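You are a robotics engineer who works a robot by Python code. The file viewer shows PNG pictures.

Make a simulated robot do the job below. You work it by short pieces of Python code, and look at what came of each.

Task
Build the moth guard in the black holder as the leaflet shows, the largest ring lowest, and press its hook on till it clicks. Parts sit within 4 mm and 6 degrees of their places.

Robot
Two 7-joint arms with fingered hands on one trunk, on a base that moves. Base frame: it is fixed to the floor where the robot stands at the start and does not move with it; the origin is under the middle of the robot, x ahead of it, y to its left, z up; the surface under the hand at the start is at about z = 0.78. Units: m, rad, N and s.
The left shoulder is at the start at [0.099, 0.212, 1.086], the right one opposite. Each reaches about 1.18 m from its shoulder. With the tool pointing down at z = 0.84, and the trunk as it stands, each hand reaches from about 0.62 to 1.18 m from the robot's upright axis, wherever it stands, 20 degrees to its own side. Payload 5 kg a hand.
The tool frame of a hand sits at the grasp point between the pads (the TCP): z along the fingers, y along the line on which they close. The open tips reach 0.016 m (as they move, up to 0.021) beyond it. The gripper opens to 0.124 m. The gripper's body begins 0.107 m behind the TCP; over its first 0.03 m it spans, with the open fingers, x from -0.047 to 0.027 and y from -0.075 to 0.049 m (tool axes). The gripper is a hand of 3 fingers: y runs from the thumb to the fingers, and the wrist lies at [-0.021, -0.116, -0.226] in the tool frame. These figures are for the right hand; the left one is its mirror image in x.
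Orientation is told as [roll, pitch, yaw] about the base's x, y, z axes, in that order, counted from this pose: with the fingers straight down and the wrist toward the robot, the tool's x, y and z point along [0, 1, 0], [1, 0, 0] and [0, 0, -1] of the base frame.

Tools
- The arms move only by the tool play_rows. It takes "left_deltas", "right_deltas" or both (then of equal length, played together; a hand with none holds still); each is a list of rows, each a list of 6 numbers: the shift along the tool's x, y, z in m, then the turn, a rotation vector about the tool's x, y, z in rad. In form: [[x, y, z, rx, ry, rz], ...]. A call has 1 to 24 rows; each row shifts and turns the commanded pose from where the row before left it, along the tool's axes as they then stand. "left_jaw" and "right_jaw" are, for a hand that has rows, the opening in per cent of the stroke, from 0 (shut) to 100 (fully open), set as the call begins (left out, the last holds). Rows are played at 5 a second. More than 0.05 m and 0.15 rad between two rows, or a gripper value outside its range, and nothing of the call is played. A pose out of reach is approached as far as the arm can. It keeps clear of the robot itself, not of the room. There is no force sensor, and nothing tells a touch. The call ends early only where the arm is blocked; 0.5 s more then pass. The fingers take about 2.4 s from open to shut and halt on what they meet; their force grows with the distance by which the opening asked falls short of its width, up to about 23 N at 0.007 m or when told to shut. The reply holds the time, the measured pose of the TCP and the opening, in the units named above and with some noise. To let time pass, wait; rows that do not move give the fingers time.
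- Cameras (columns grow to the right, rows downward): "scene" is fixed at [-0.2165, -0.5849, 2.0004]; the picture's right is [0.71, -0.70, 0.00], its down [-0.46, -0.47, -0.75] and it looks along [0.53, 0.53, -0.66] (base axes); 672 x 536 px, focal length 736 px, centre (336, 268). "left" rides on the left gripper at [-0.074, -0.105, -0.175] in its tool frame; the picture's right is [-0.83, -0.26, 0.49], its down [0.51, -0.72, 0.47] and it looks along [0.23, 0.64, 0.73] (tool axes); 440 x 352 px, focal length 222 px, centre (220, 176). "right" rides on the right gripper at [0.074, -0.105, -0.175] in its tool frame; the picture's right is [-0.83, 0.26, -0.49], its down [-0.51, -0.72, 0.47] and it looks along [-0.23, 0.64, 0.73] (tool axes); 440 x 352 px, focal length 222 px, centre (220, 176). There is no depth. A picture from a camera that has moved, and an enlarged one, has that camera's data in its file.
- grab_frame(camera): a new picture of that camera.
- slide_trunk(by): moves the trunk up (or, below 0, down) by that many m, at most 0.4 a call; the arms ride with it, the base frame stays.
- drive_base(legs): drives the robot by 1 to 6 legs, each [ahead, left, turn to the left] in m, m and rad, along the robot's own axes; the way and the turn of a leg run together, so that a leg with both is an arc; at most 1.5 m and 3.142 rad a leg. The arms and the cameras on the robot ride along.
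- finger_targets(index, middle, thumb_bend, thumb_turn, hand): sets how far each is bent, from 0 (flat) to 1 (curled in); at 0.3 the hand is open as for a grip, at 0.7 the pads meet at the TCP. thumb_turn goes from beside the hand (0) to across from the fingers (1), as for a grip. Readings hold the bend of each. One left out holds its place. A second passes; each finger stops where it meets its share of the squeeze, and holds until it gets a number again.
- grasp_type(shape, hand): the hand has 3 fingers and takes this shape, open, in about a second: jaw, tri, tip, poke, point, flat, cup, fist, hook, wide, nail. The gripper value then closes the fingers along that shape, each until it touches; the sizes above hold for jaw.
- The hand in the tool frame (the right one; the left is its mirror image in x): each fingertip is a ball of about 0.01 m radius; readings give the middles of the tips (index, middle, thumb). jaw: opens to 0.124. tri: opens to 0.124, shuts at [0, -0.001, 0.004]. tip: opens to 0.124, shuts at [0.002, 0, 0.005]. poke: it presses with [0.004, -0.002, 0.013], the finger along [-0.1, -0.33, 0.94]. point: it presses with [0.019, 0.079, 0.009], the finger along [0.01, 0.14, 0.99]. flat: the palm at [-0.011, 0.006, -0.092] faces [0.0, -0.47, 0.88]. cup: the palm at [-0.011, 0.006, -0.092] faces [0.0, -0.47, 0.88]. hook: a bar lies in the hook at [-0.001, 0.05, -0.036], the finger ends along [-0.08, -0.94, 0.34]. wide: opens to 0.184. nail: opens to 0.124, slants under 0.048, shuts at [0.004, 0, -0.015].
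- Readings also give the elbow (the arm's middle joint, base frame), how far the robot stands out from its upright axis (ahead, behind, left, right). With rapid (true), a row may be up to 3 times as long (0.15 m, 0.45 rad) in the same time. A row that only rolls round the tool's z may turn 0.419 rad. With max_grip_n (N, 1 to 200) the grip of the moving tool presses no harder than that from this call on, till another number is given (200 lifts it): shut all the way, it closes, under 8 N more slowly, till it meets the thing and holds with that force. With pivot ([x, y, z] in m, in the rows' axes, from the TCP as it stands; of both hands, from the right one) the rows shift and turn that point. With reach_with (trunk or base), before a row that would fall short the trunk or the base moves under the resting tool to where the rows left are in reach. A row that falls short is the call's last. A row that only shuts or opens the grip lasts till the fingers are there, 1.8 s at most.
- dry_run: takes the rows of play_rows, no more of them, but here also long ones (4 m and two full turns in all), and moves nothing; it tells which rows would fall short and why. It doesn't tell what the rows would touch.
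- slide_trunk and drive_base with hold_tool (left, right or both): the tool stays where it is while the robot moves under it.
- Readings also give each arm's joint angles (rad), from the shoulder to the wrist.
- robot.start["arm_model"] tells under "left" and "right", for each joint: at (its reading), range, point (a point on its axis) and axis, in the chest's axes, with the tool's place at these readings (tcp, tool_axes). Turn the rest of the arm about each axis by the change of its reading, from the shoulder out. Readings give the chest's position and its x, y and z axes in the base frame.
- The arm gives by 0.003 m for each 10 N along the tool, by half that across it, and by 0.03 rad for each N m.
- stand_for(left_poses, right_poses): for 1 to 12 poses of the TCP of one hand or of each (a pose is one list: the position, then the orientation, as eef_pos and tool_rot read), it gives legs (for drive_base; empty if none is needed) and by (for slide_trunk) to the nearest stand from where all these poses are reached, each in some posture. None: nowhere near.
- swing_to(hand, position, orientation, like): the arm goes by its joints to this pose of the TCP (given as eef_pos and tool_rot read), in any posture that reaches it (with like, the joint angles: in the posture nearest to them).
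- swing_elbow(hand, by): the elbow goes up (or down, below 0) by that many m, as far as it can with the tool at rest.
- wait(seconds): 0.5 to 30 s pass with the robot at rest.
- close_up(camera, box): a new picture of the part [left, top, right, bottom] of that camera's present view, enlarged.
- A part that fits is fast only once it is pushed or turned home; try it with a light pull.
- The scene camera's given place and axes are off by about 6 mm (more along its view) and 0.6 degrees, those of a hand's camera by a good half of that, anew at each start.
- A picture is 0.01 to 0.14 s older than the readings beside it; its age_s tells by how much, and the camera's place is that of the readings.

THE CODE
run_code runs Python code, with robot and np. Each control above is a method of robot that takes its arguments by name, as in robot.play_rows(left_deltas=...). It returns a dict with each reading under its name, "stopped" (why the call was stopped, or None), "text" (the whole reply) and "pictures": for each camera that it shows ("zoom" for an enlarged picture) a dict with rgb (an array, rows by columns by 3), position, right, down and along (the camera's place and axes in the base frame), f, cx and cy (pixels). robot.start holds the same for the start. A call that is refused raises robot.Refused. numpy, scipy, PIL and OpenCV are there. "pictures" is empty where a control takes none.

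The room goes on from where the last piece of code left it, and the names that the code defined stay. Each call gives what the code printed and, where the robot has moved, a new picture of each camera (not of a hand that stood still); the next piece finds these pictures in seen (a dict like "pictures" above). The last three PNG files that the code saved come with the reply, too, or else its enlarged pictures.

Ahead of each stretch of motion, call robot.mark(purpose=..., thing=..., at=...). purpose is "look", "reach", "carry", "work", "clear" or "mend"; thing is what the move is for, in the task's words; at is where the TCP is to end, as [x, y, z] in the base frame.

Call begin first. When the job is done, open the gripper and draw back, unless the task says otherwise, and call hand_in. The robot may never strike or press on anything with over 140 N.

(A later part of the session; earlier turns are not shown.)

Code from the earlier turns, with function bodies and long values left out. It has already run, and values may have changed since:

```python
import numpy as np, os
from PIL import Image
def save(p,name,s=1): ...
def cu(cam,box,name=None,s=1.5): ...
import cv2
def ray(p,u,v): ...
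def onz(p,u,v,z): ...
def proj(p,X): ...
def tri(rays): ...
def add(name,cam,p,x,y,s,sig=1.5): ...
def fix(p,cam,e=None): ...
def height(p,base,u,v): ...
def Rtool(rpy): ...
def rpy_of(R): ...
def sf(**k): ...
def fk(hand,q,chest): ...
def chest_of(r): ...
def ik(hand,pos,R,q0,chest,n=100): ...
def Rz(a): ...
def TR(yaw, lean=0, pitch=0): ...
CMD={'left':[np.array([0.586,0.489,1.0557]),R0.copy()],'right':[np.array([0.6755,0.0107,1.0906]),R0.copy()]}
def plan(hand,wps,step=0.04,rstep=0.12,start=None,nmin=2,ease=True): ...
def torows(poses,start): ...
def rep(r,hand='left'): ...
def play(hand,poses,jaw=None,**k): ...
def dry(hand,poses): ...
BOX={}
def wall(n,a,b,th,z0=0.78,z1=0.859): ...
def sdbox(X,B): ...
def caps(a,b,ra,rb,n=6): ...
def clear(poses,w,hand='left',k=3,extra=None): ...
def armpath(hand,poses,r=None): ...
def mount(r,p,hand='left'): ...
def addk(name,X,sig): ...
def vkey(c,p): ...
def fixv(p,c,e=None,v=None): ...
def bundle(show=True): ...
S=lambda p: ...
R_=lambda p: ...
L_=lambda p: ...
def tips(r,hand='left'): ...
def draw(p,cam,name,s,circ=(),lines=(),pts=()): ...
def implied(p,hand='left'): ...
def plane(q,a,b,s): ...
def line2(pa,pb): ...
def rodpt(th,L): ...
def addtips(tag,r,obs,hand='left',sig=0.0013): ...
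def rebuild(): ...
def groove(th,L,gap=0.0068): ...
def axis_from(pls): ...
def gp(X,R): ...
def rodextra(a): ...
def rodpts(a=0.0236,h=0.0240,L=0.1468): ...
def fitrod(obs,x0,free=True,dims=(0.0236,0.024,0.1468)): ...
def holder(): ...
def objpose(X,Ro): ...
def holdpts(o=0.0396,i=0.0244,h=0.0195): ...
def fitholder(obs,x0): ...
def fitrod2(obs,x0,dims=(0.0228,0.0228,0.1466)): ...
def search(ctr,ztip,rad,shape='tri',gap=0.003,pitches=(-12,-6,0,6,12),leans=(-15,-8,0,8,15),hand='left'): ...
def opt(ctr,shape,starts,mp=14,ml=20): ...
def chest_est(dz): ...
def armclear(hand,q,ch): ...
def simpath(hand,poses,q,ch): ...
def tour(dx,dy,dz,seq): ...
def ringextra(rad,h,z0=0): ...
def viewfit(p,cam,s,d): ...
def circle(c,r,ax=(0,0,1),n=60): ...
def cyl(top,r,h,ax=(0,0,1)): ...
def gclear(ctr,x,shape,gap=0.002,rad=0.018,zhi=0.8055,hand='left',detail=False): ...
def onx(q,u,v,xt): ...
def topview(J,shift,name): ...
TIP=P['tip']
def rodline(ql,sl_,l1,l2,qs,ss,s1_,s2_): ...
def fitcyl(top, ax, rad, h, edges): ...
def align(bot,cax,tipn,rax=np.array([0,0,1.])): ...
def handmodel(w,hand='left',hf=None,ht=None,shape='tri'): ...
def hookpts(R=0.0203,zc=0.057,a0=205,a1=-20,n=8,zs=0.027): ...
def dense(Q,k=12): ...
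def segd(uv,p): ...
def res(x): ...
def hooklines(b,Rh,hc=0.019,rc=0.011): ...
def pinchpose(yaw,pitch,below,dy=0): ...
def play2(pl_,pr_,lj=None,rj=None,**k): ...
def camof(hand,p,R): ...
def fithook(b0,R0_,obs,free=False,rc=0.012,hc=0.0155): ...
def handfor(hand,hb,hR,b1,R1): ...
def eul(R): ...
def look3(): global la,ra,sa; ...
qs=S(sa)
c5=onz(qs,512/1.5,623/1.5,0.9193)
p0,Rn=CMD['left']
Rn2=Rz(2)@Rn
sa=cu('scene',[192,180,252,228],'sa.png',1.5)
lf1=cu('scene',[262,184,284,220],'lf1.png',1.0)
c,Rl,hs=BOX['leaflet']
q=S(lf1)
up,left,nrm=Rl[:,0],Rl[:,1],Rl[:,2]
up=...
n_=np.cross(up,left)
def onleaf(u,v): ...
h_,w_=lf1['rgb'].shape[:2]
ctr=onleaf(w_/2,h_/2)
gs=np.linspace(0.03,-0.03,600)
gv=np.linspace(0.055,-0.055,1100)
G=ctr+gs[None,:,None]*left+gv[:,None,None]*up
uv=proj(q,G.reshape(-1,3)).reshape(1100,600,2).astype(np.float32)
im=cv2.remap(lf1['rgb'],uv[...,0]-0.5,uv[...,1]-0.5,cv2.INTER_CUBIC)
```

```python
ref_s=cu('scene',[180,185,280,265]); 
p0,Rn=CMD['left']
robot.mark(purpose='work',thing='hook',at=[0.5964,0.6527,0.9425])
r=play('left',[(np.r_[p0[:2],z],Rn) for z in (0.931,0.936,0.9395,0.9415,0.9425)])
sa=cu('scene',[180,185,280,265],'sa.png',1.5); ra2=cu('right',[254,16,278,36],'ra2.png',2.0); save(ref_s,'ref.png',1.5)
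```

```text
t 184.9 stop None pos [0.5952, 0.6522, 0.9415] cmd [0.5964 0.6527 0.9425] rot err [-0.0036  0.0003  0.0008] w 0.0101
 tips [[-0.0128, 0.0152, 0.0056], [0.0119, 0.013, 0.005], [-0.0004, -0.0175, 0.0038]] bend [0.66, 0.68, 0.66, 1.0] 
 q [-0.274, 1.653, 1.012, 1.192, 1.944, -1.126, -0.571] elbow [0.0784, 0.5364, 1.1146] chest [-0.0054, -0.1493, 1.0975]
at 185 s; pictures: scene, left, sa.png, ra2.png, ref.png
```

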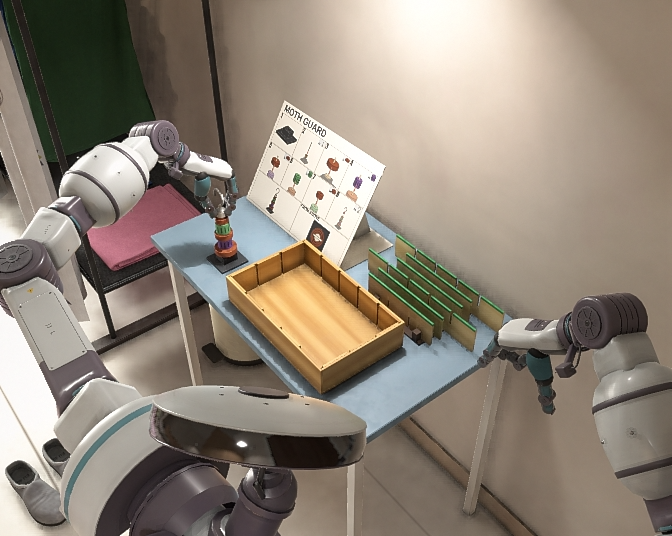

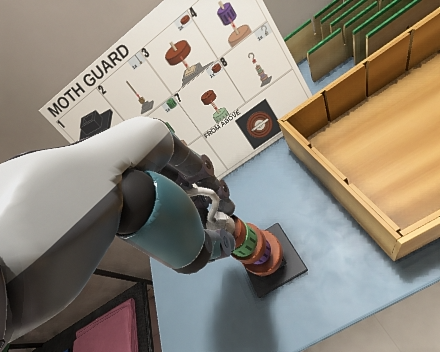

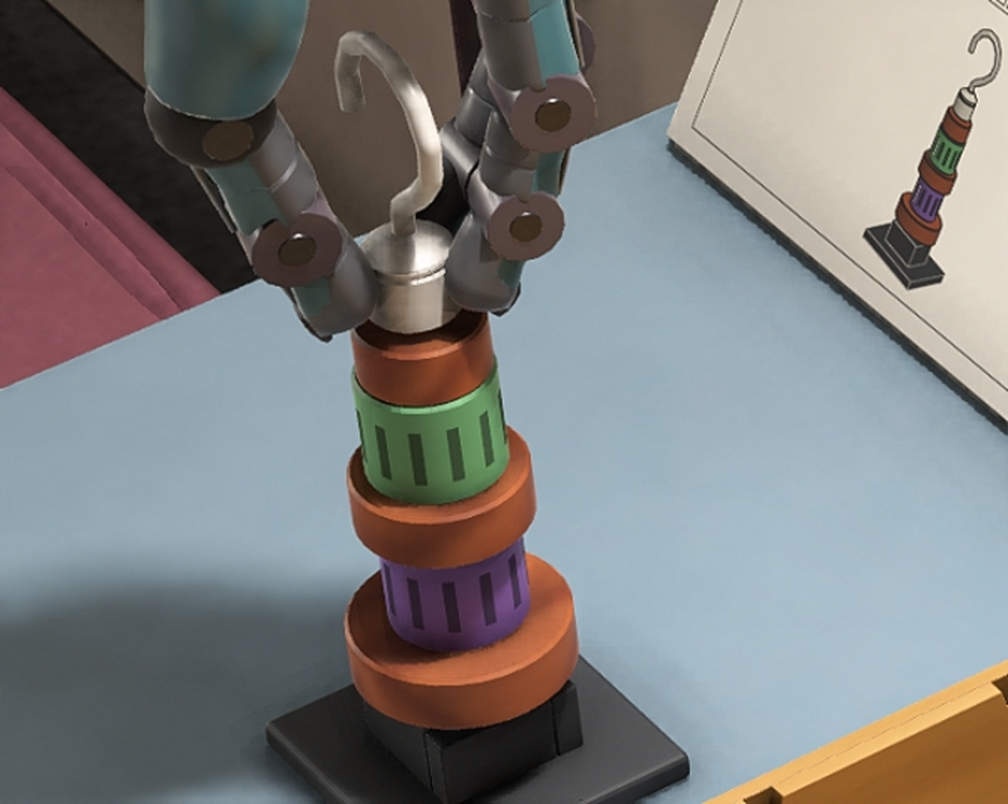

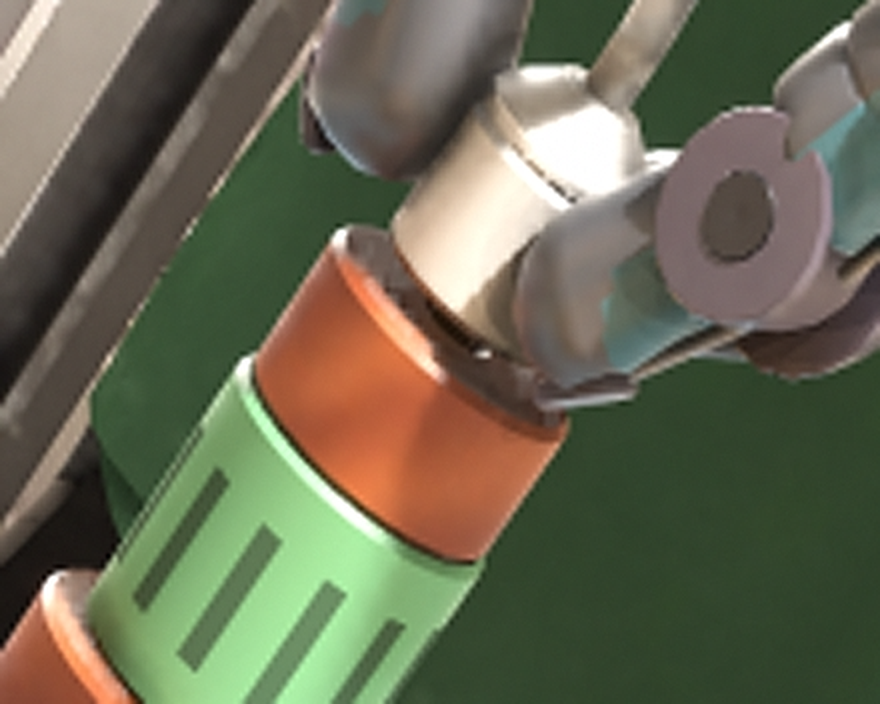

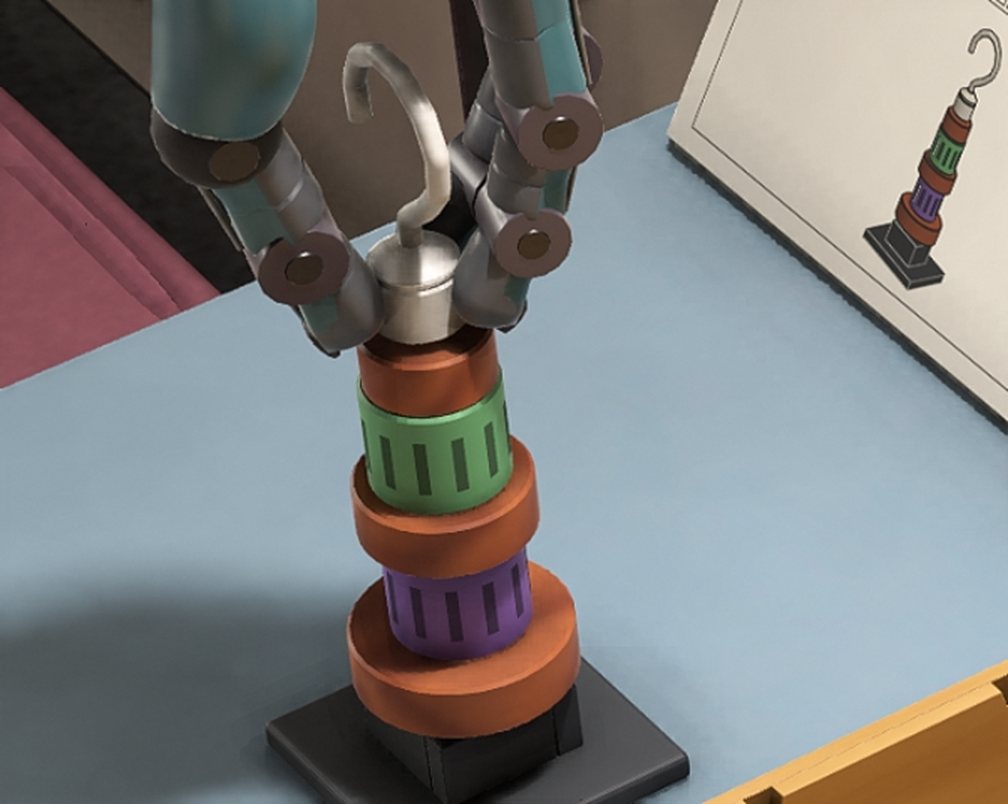

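```python
from scipy.ndimage import map_coordinates, gaussian_filter1d
g=im.astype(float).max(2)
A=np.array([286.,690.]);B=np.array([343.,330.]); d=(B-A)/np.linalg.norm(B-A)
hdir=np.array([1,0.205]);hdir/=np.linalg.norm(hdir)
ts=np.arange(-90,600,0.25)
prof=np.mean([map_coordinates(g,((A+o*hdir)[None]+ts[:,None]*d)[:,::-1].T,order=1) for o in np.linspace(-8,8,17)],0)
pf=gaussian_filter1d(prof,3)
print([(float(ts[i]),int(pf[i])) for i in range(1,len(ts)-1) if pf[i]<pf[i-1] and pf[i]<=pf[i+1] and pf[i]<95])
# de-skewed picture
xs=np.arange(-130,130,0.33);tt=np.arange(600,-100,-0.66)
G2=A+xs[None,:,None]*hdir+tt[:,None,None]*d
o2=cv2.remap(im,G2[...,0].astype(np.float32),G2[...,1].astype(np.float32),cv2.INTER_CUBIC)
o2=cv2.resize(o2,None,fx=0.5,fy=1)
for t in range(-100,600,50): cv2.putText(o2,str(t),(0,int((600-t)/0.66)),0,0.4,(0,0,255));cv2.line(o2,(0,int((600-t)/0.66)),(40,int((600-t)/0.66)),(0,0,255))
Image.fromarray(o2).save('rect.png')
```

```text
[(-88.25, 50), (-84.75, 50), (-75.75, 48), (-60.0, 47), (-12.25, 52), (4.25, 53), (26.0, 84), (32.0, 81), (44.75, 82), (57.75, 82), (68.75, 84), (92.0, 55), (139.0, 54), (148.25, 52), (171.25, 87), (184.25, 90), (197.0, 90), (209.5, 91), (241.25, 44), (289.75, 54), (305.75, 63), (352.25, 50), (358.75, 84), (385.5, 54), (543.5, 89)]
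at 185 s; pictures: rect.png
```

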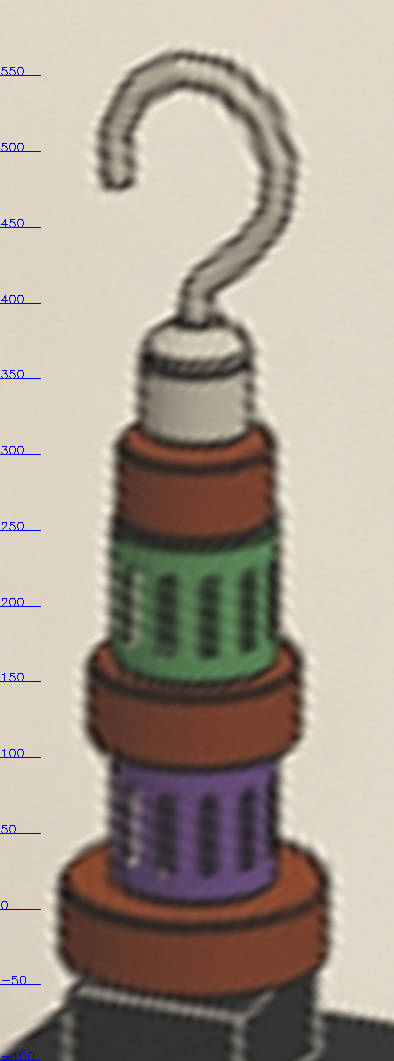

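```python
p0,Rn=CMD['left']; pe=np.array([p0[0]+0.0004,p0[1]-0.0003,0.9352])
robot.mark(purpose='work',thing='hook',at=pe.tolist())
r=play('left',[(np.r_[pe[:2],z],Rn) for z in (0.940,0.937,0.9352)])
sa=cu('scene',[180,185,280,265],'sa.png',1.5)
```

```text
t 186.2 stop None pos [0.5968, 0.6528, 0.9379] cmd [0.5968 0.6524 0.9352] rot err [-0.0066  0.0013 -0.0001] w 0.0101
 tips [[-0.0128, 0.0152, 0.0056], [0.0119, 0.013, 0.005], [-0.0004, -0.0175, 0.0038]] bend [0.66, 0.68, 0.66, 1.0] 
 q [-0.278, 1.655, 1.007, 1.192, 1.95, -1.115, -0.574] elbow [0.0784, 0.5364, 1.1146] chest [-0.0065, -0.1501, 1.0969]
at 186 s; pictures: scene, left, sa.png
```

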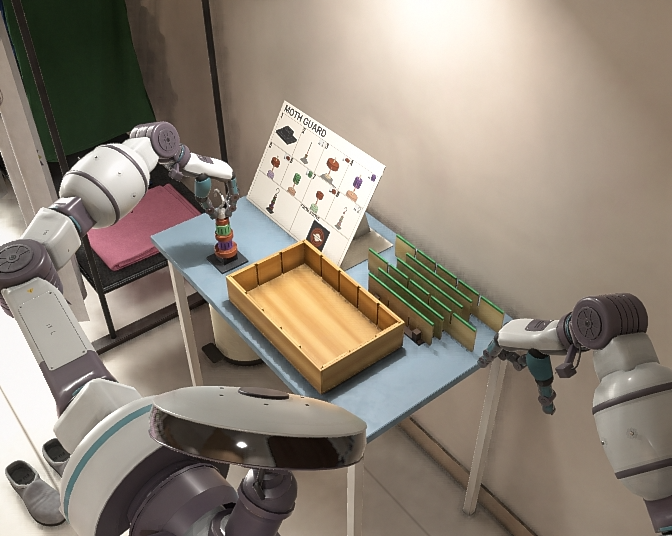

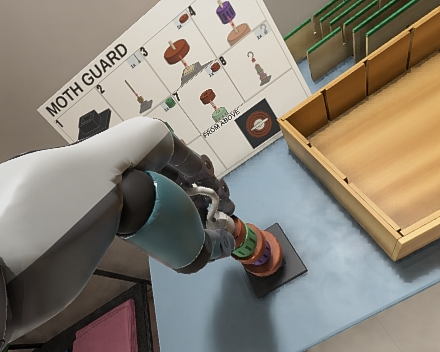

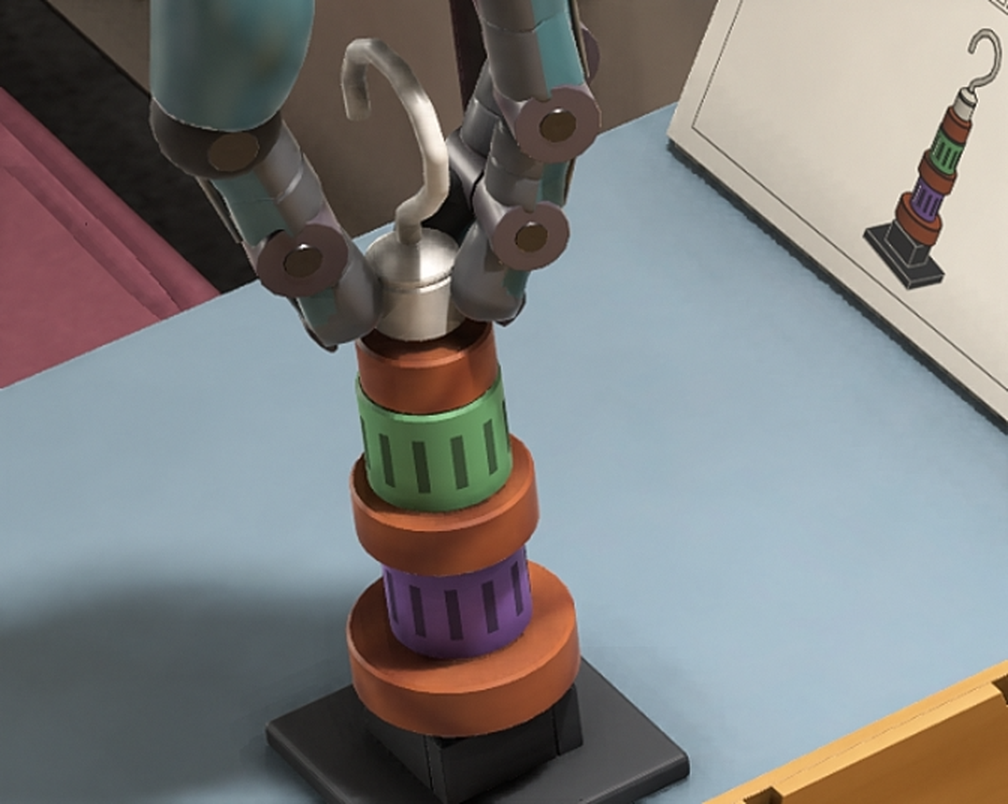

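```python
p0,Rn=CMD['left']; p1=np.r_[p0[:2],0.938]
robot.mark(purpose='clear',thing='hook',at=[0.54,0.665,1.07])
up_=plan('left',[(np.r_[p0[:2],1.025],Rn),(np.array([0.54,0.665,1.07]),Rn)],start=(p1,Rn),step=0.035)
for p,_ in up_: print(p)
r=play('left',[(p1,Rn)]*3+up_,jaw=70)
sa=cu('scene',[160,170,290,280],'sa.png',1.5); la=cu('left',[190,130,340,270],'la.png',2.2); ra=cu('right',[225,0,305,64],'ra.png',2.2)
```

```text
[0.5968 0.6524 0.9508]
[0.5968 0.6524 0.9766]
[0.5968 0.6524 1.0067]
[0.5956 0.6526 1.0314]
[0.5762 0.6569 1.0522]
[0.5522 0.6623 1.065 ]
[0.54  0.665 1.07 ]
t 188.7 stop None pos [0.5373, 0.6667, 1.071] cmd [0.54  0.665 1.07 ] rot err [-0.0067  0.0013 -0.0021] w 0.0841
 tips [[-0.0134, 0.0527, 0.0048], [0.0116, 0.053, 0.0049], [-0.0005, -0.0538, 0.0032]] bend [0.42, 0.42, 0.43, 0.99] 
 q [-0.093, 1.625, 1.161, 1.187, 1.799, -1.424, -0.51] elbow [0.0621, 0.5382, 1.1176] chest [-0.0067, -0.1503, 1.0959]
at 190 s; pictures: scene, left, sa.png, la.png, ra.png
```

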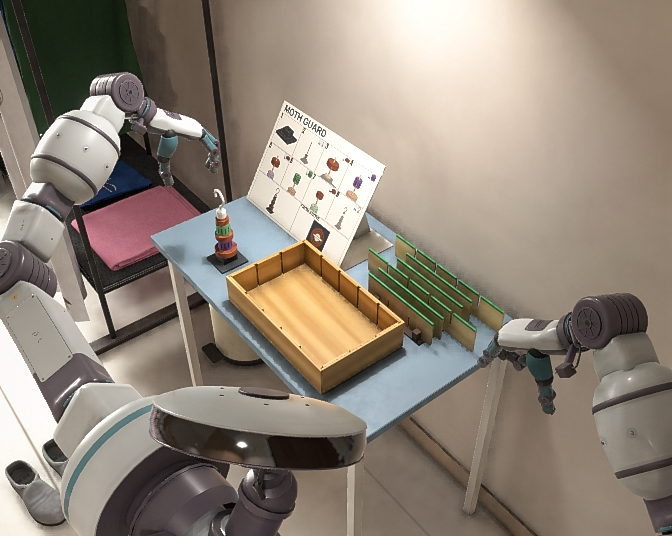

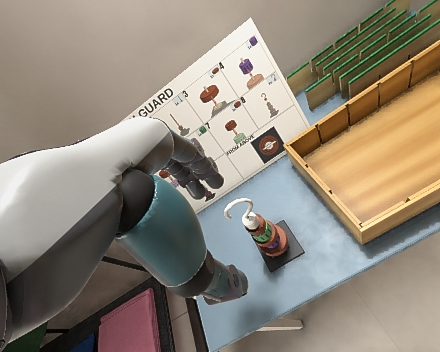

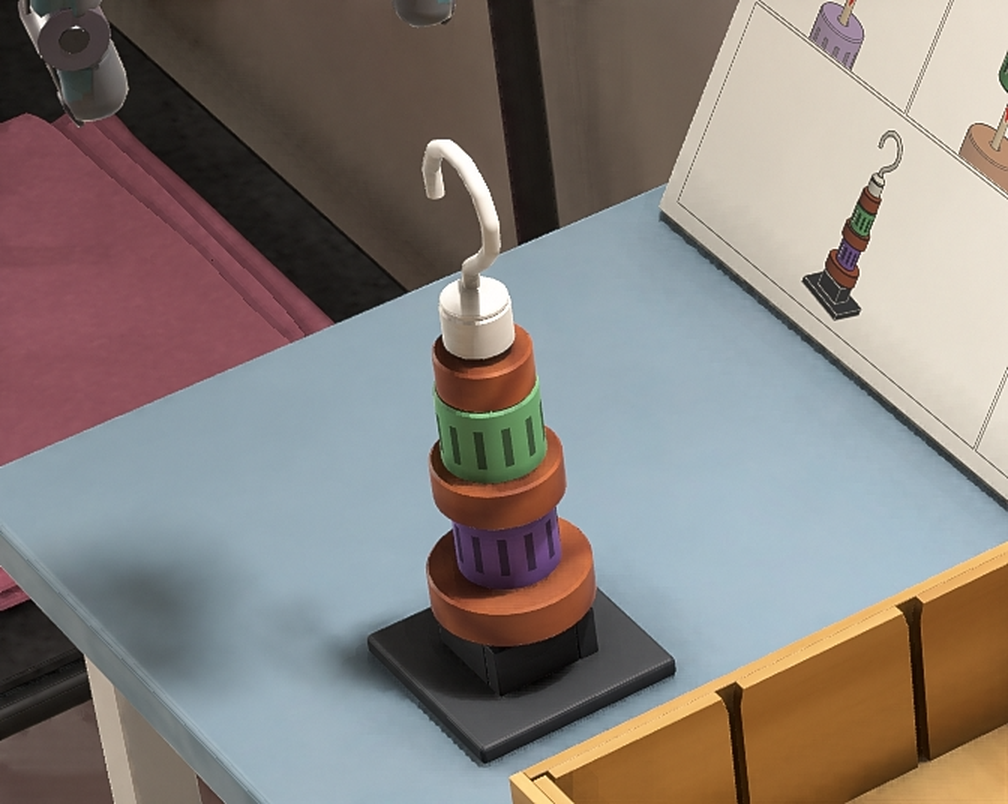

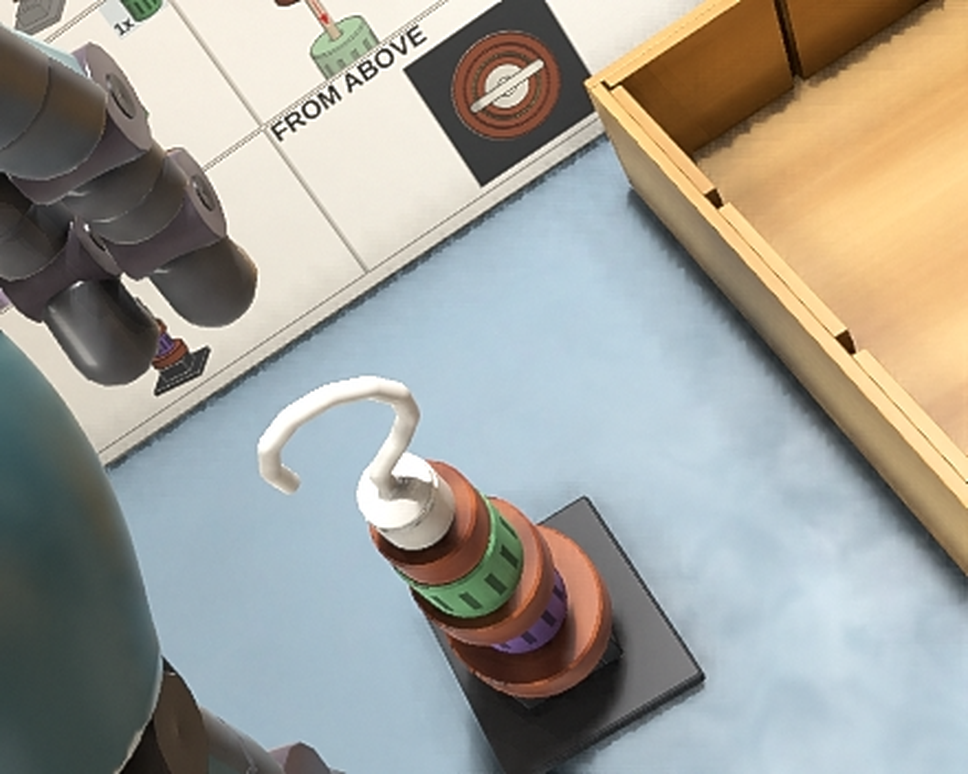

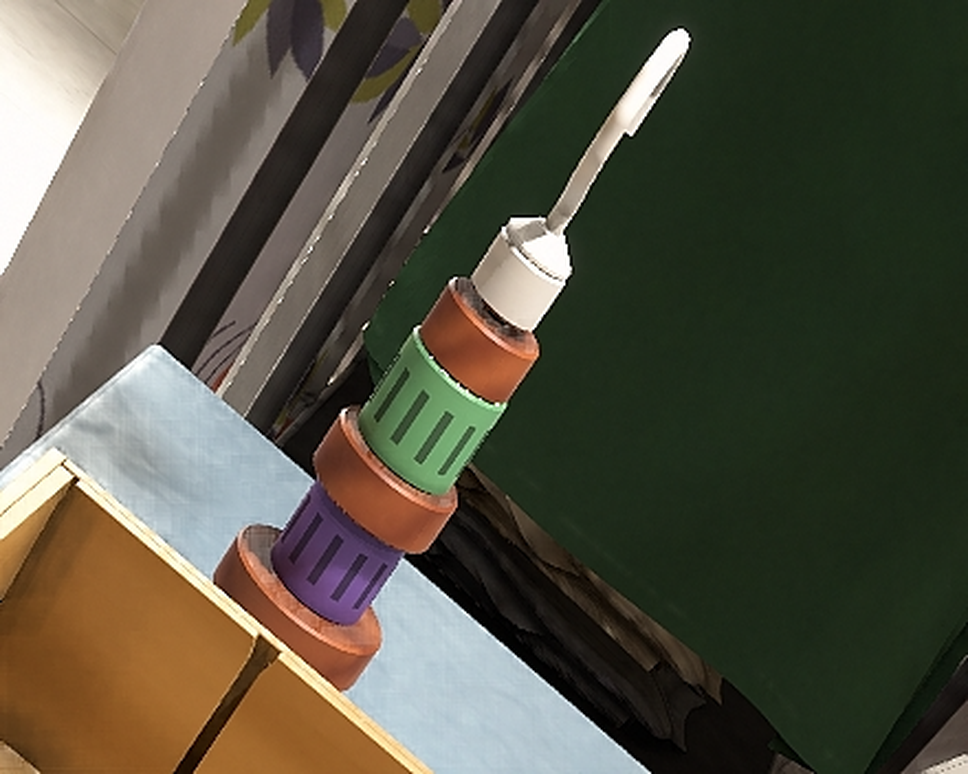

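```python
viewfit(la,'left',2.2,{'pFR':(584,498),'HbNR':(621,656)})
ql,qs=L_(la),S(sa)
obs=[(ql,2.2,'wire',[(268,455),(290,418),(330,395),(375,385),(405,402),(405,430),(388,460)]),(ql,2.2,9,(289,483)),(ql,2.2,1,(379,473)),(ql,2.2,'bot',[(454,505),(440,538),(412,549)]),
     (qs,1.5,'wire',[(440,148),(465,170),(484,200),(492,235),(431,172)]),(qs,1.5,9,(435,191)),(qs,1.5,1,(470,268)),(qs,1.5,'bot',[(480,359),(450,351),(508,348)]),(qs,1.5,'top',[(440,302),(511,298),(476,324)])]
hb,hR=fithook(np.r_[TIP[:2],0.9225],Rz(84),obs,rc=0.012)
L=hooklines(hb,hR,0.0155,0.012)
for z,rad,h in ((0.8267,0.029,0.016),(0.8733,0.023,0.016),(0.9193,0.017,0.016)): L+=cyl(np.r_[TIP[:2],z],rad,h)[:2]
draw(sa,'scene','sa.png',1.5,lines=L)
s0=robot.start['pictures']['scene']['rgb']; s1_=robot.grab_frame(camera='scene')['pictures']['scene']['rgb']
Image.fromarray(cv2.resize(np.vstack([s0[90:450,130:530],s1_[90:450,130:530]]),None,fx=1.6,fy=1.6)).save('cmp.png')
```

```text
view [ 0.0014 -0.0018  0.0008 -0.0016 -0.0015 -0.    ] rms 1.7004147048981069
hook b [0.5977 0.65   0.9249] axis [-0.0115 -0.008   0.9999] heading 82.0 rc,hc [0.0121 0.0154] rms 2.18
at 192 s; pictures: sa.png, cmp.png
```

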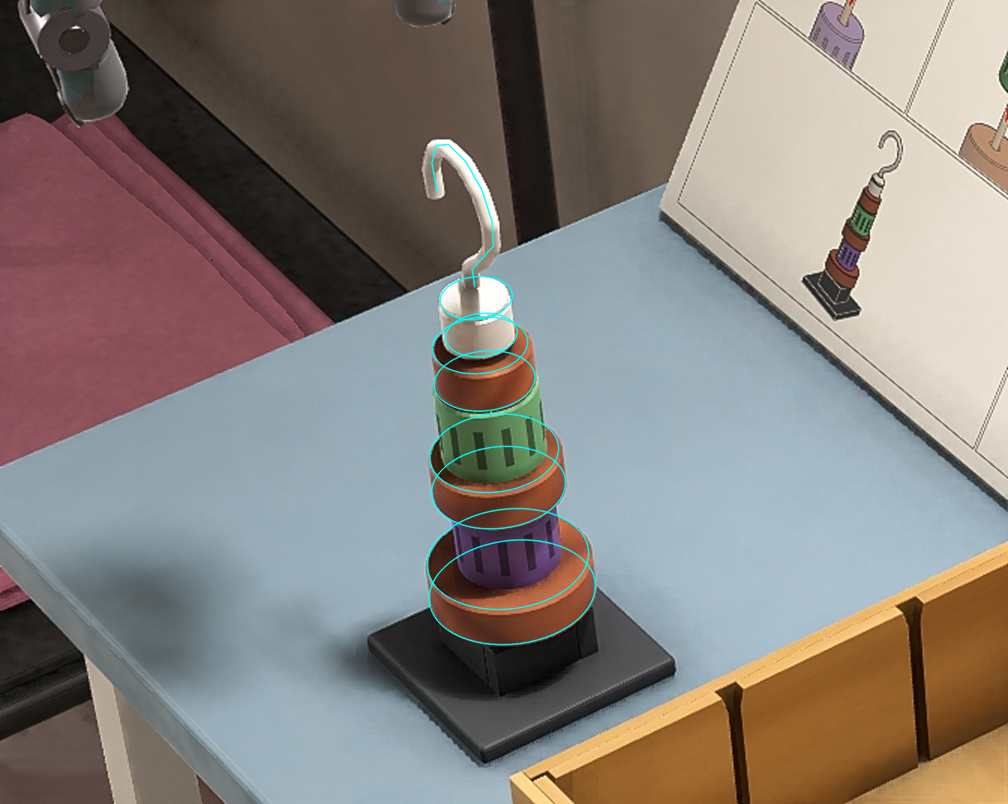

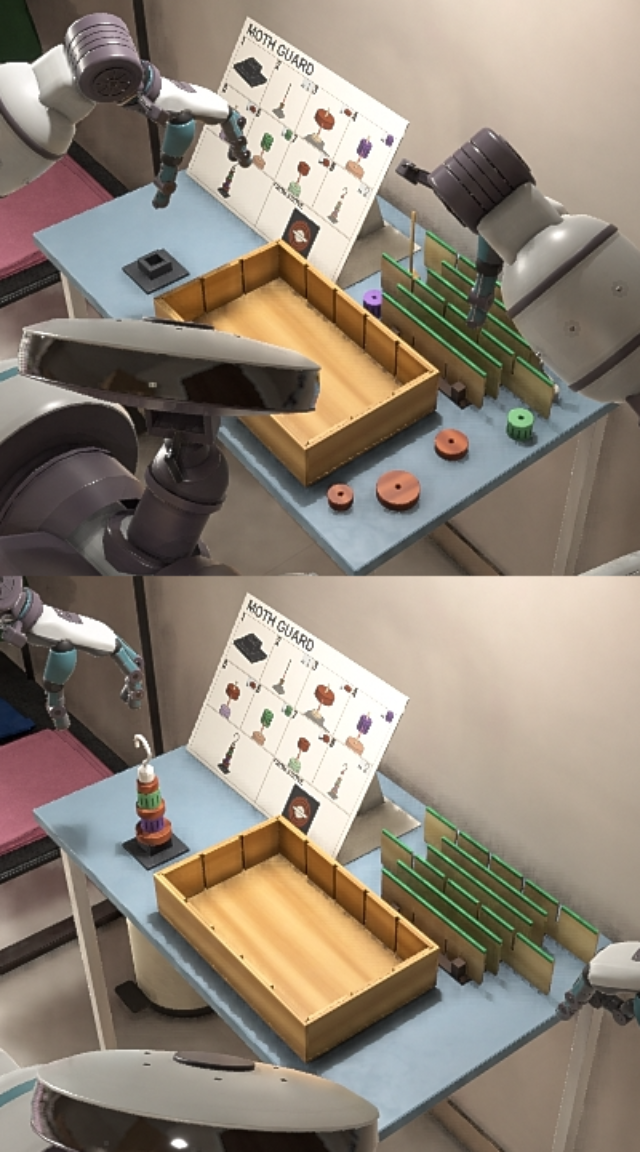

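```python
ra3=cu('right',[254,16,278,36],'ra3.png',2.0); sb=cu('scene',[192,180,252,228],'sb.png',1.5)
```

```text
at 194 s; pictures: ra3.png, sb.png
```

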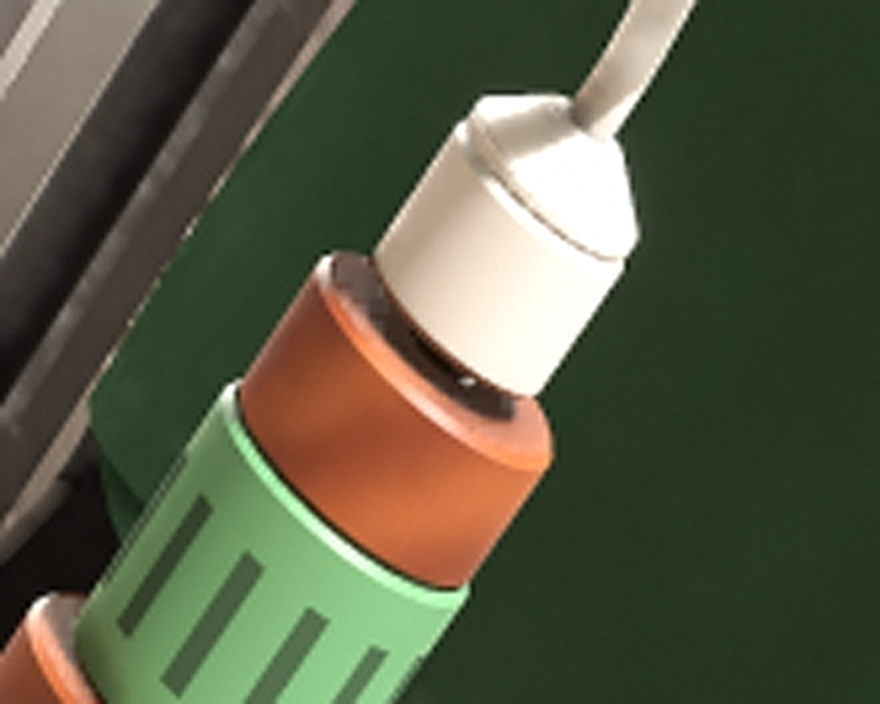

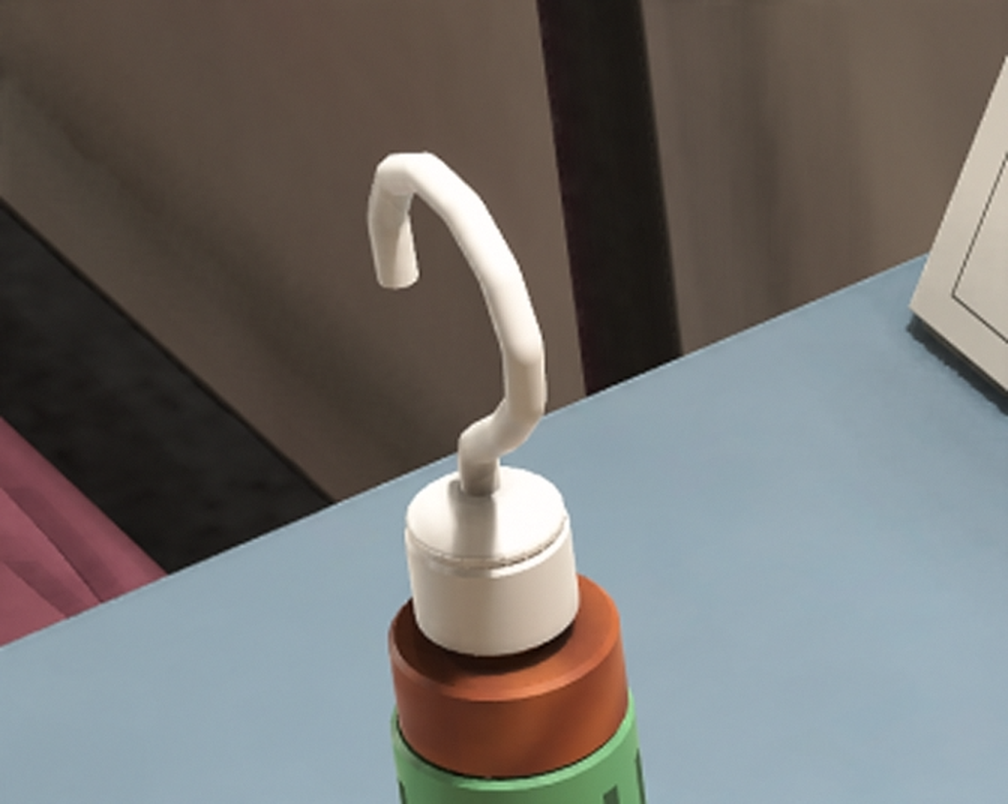

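Request:
hand_in()

```text
Handed in.
```

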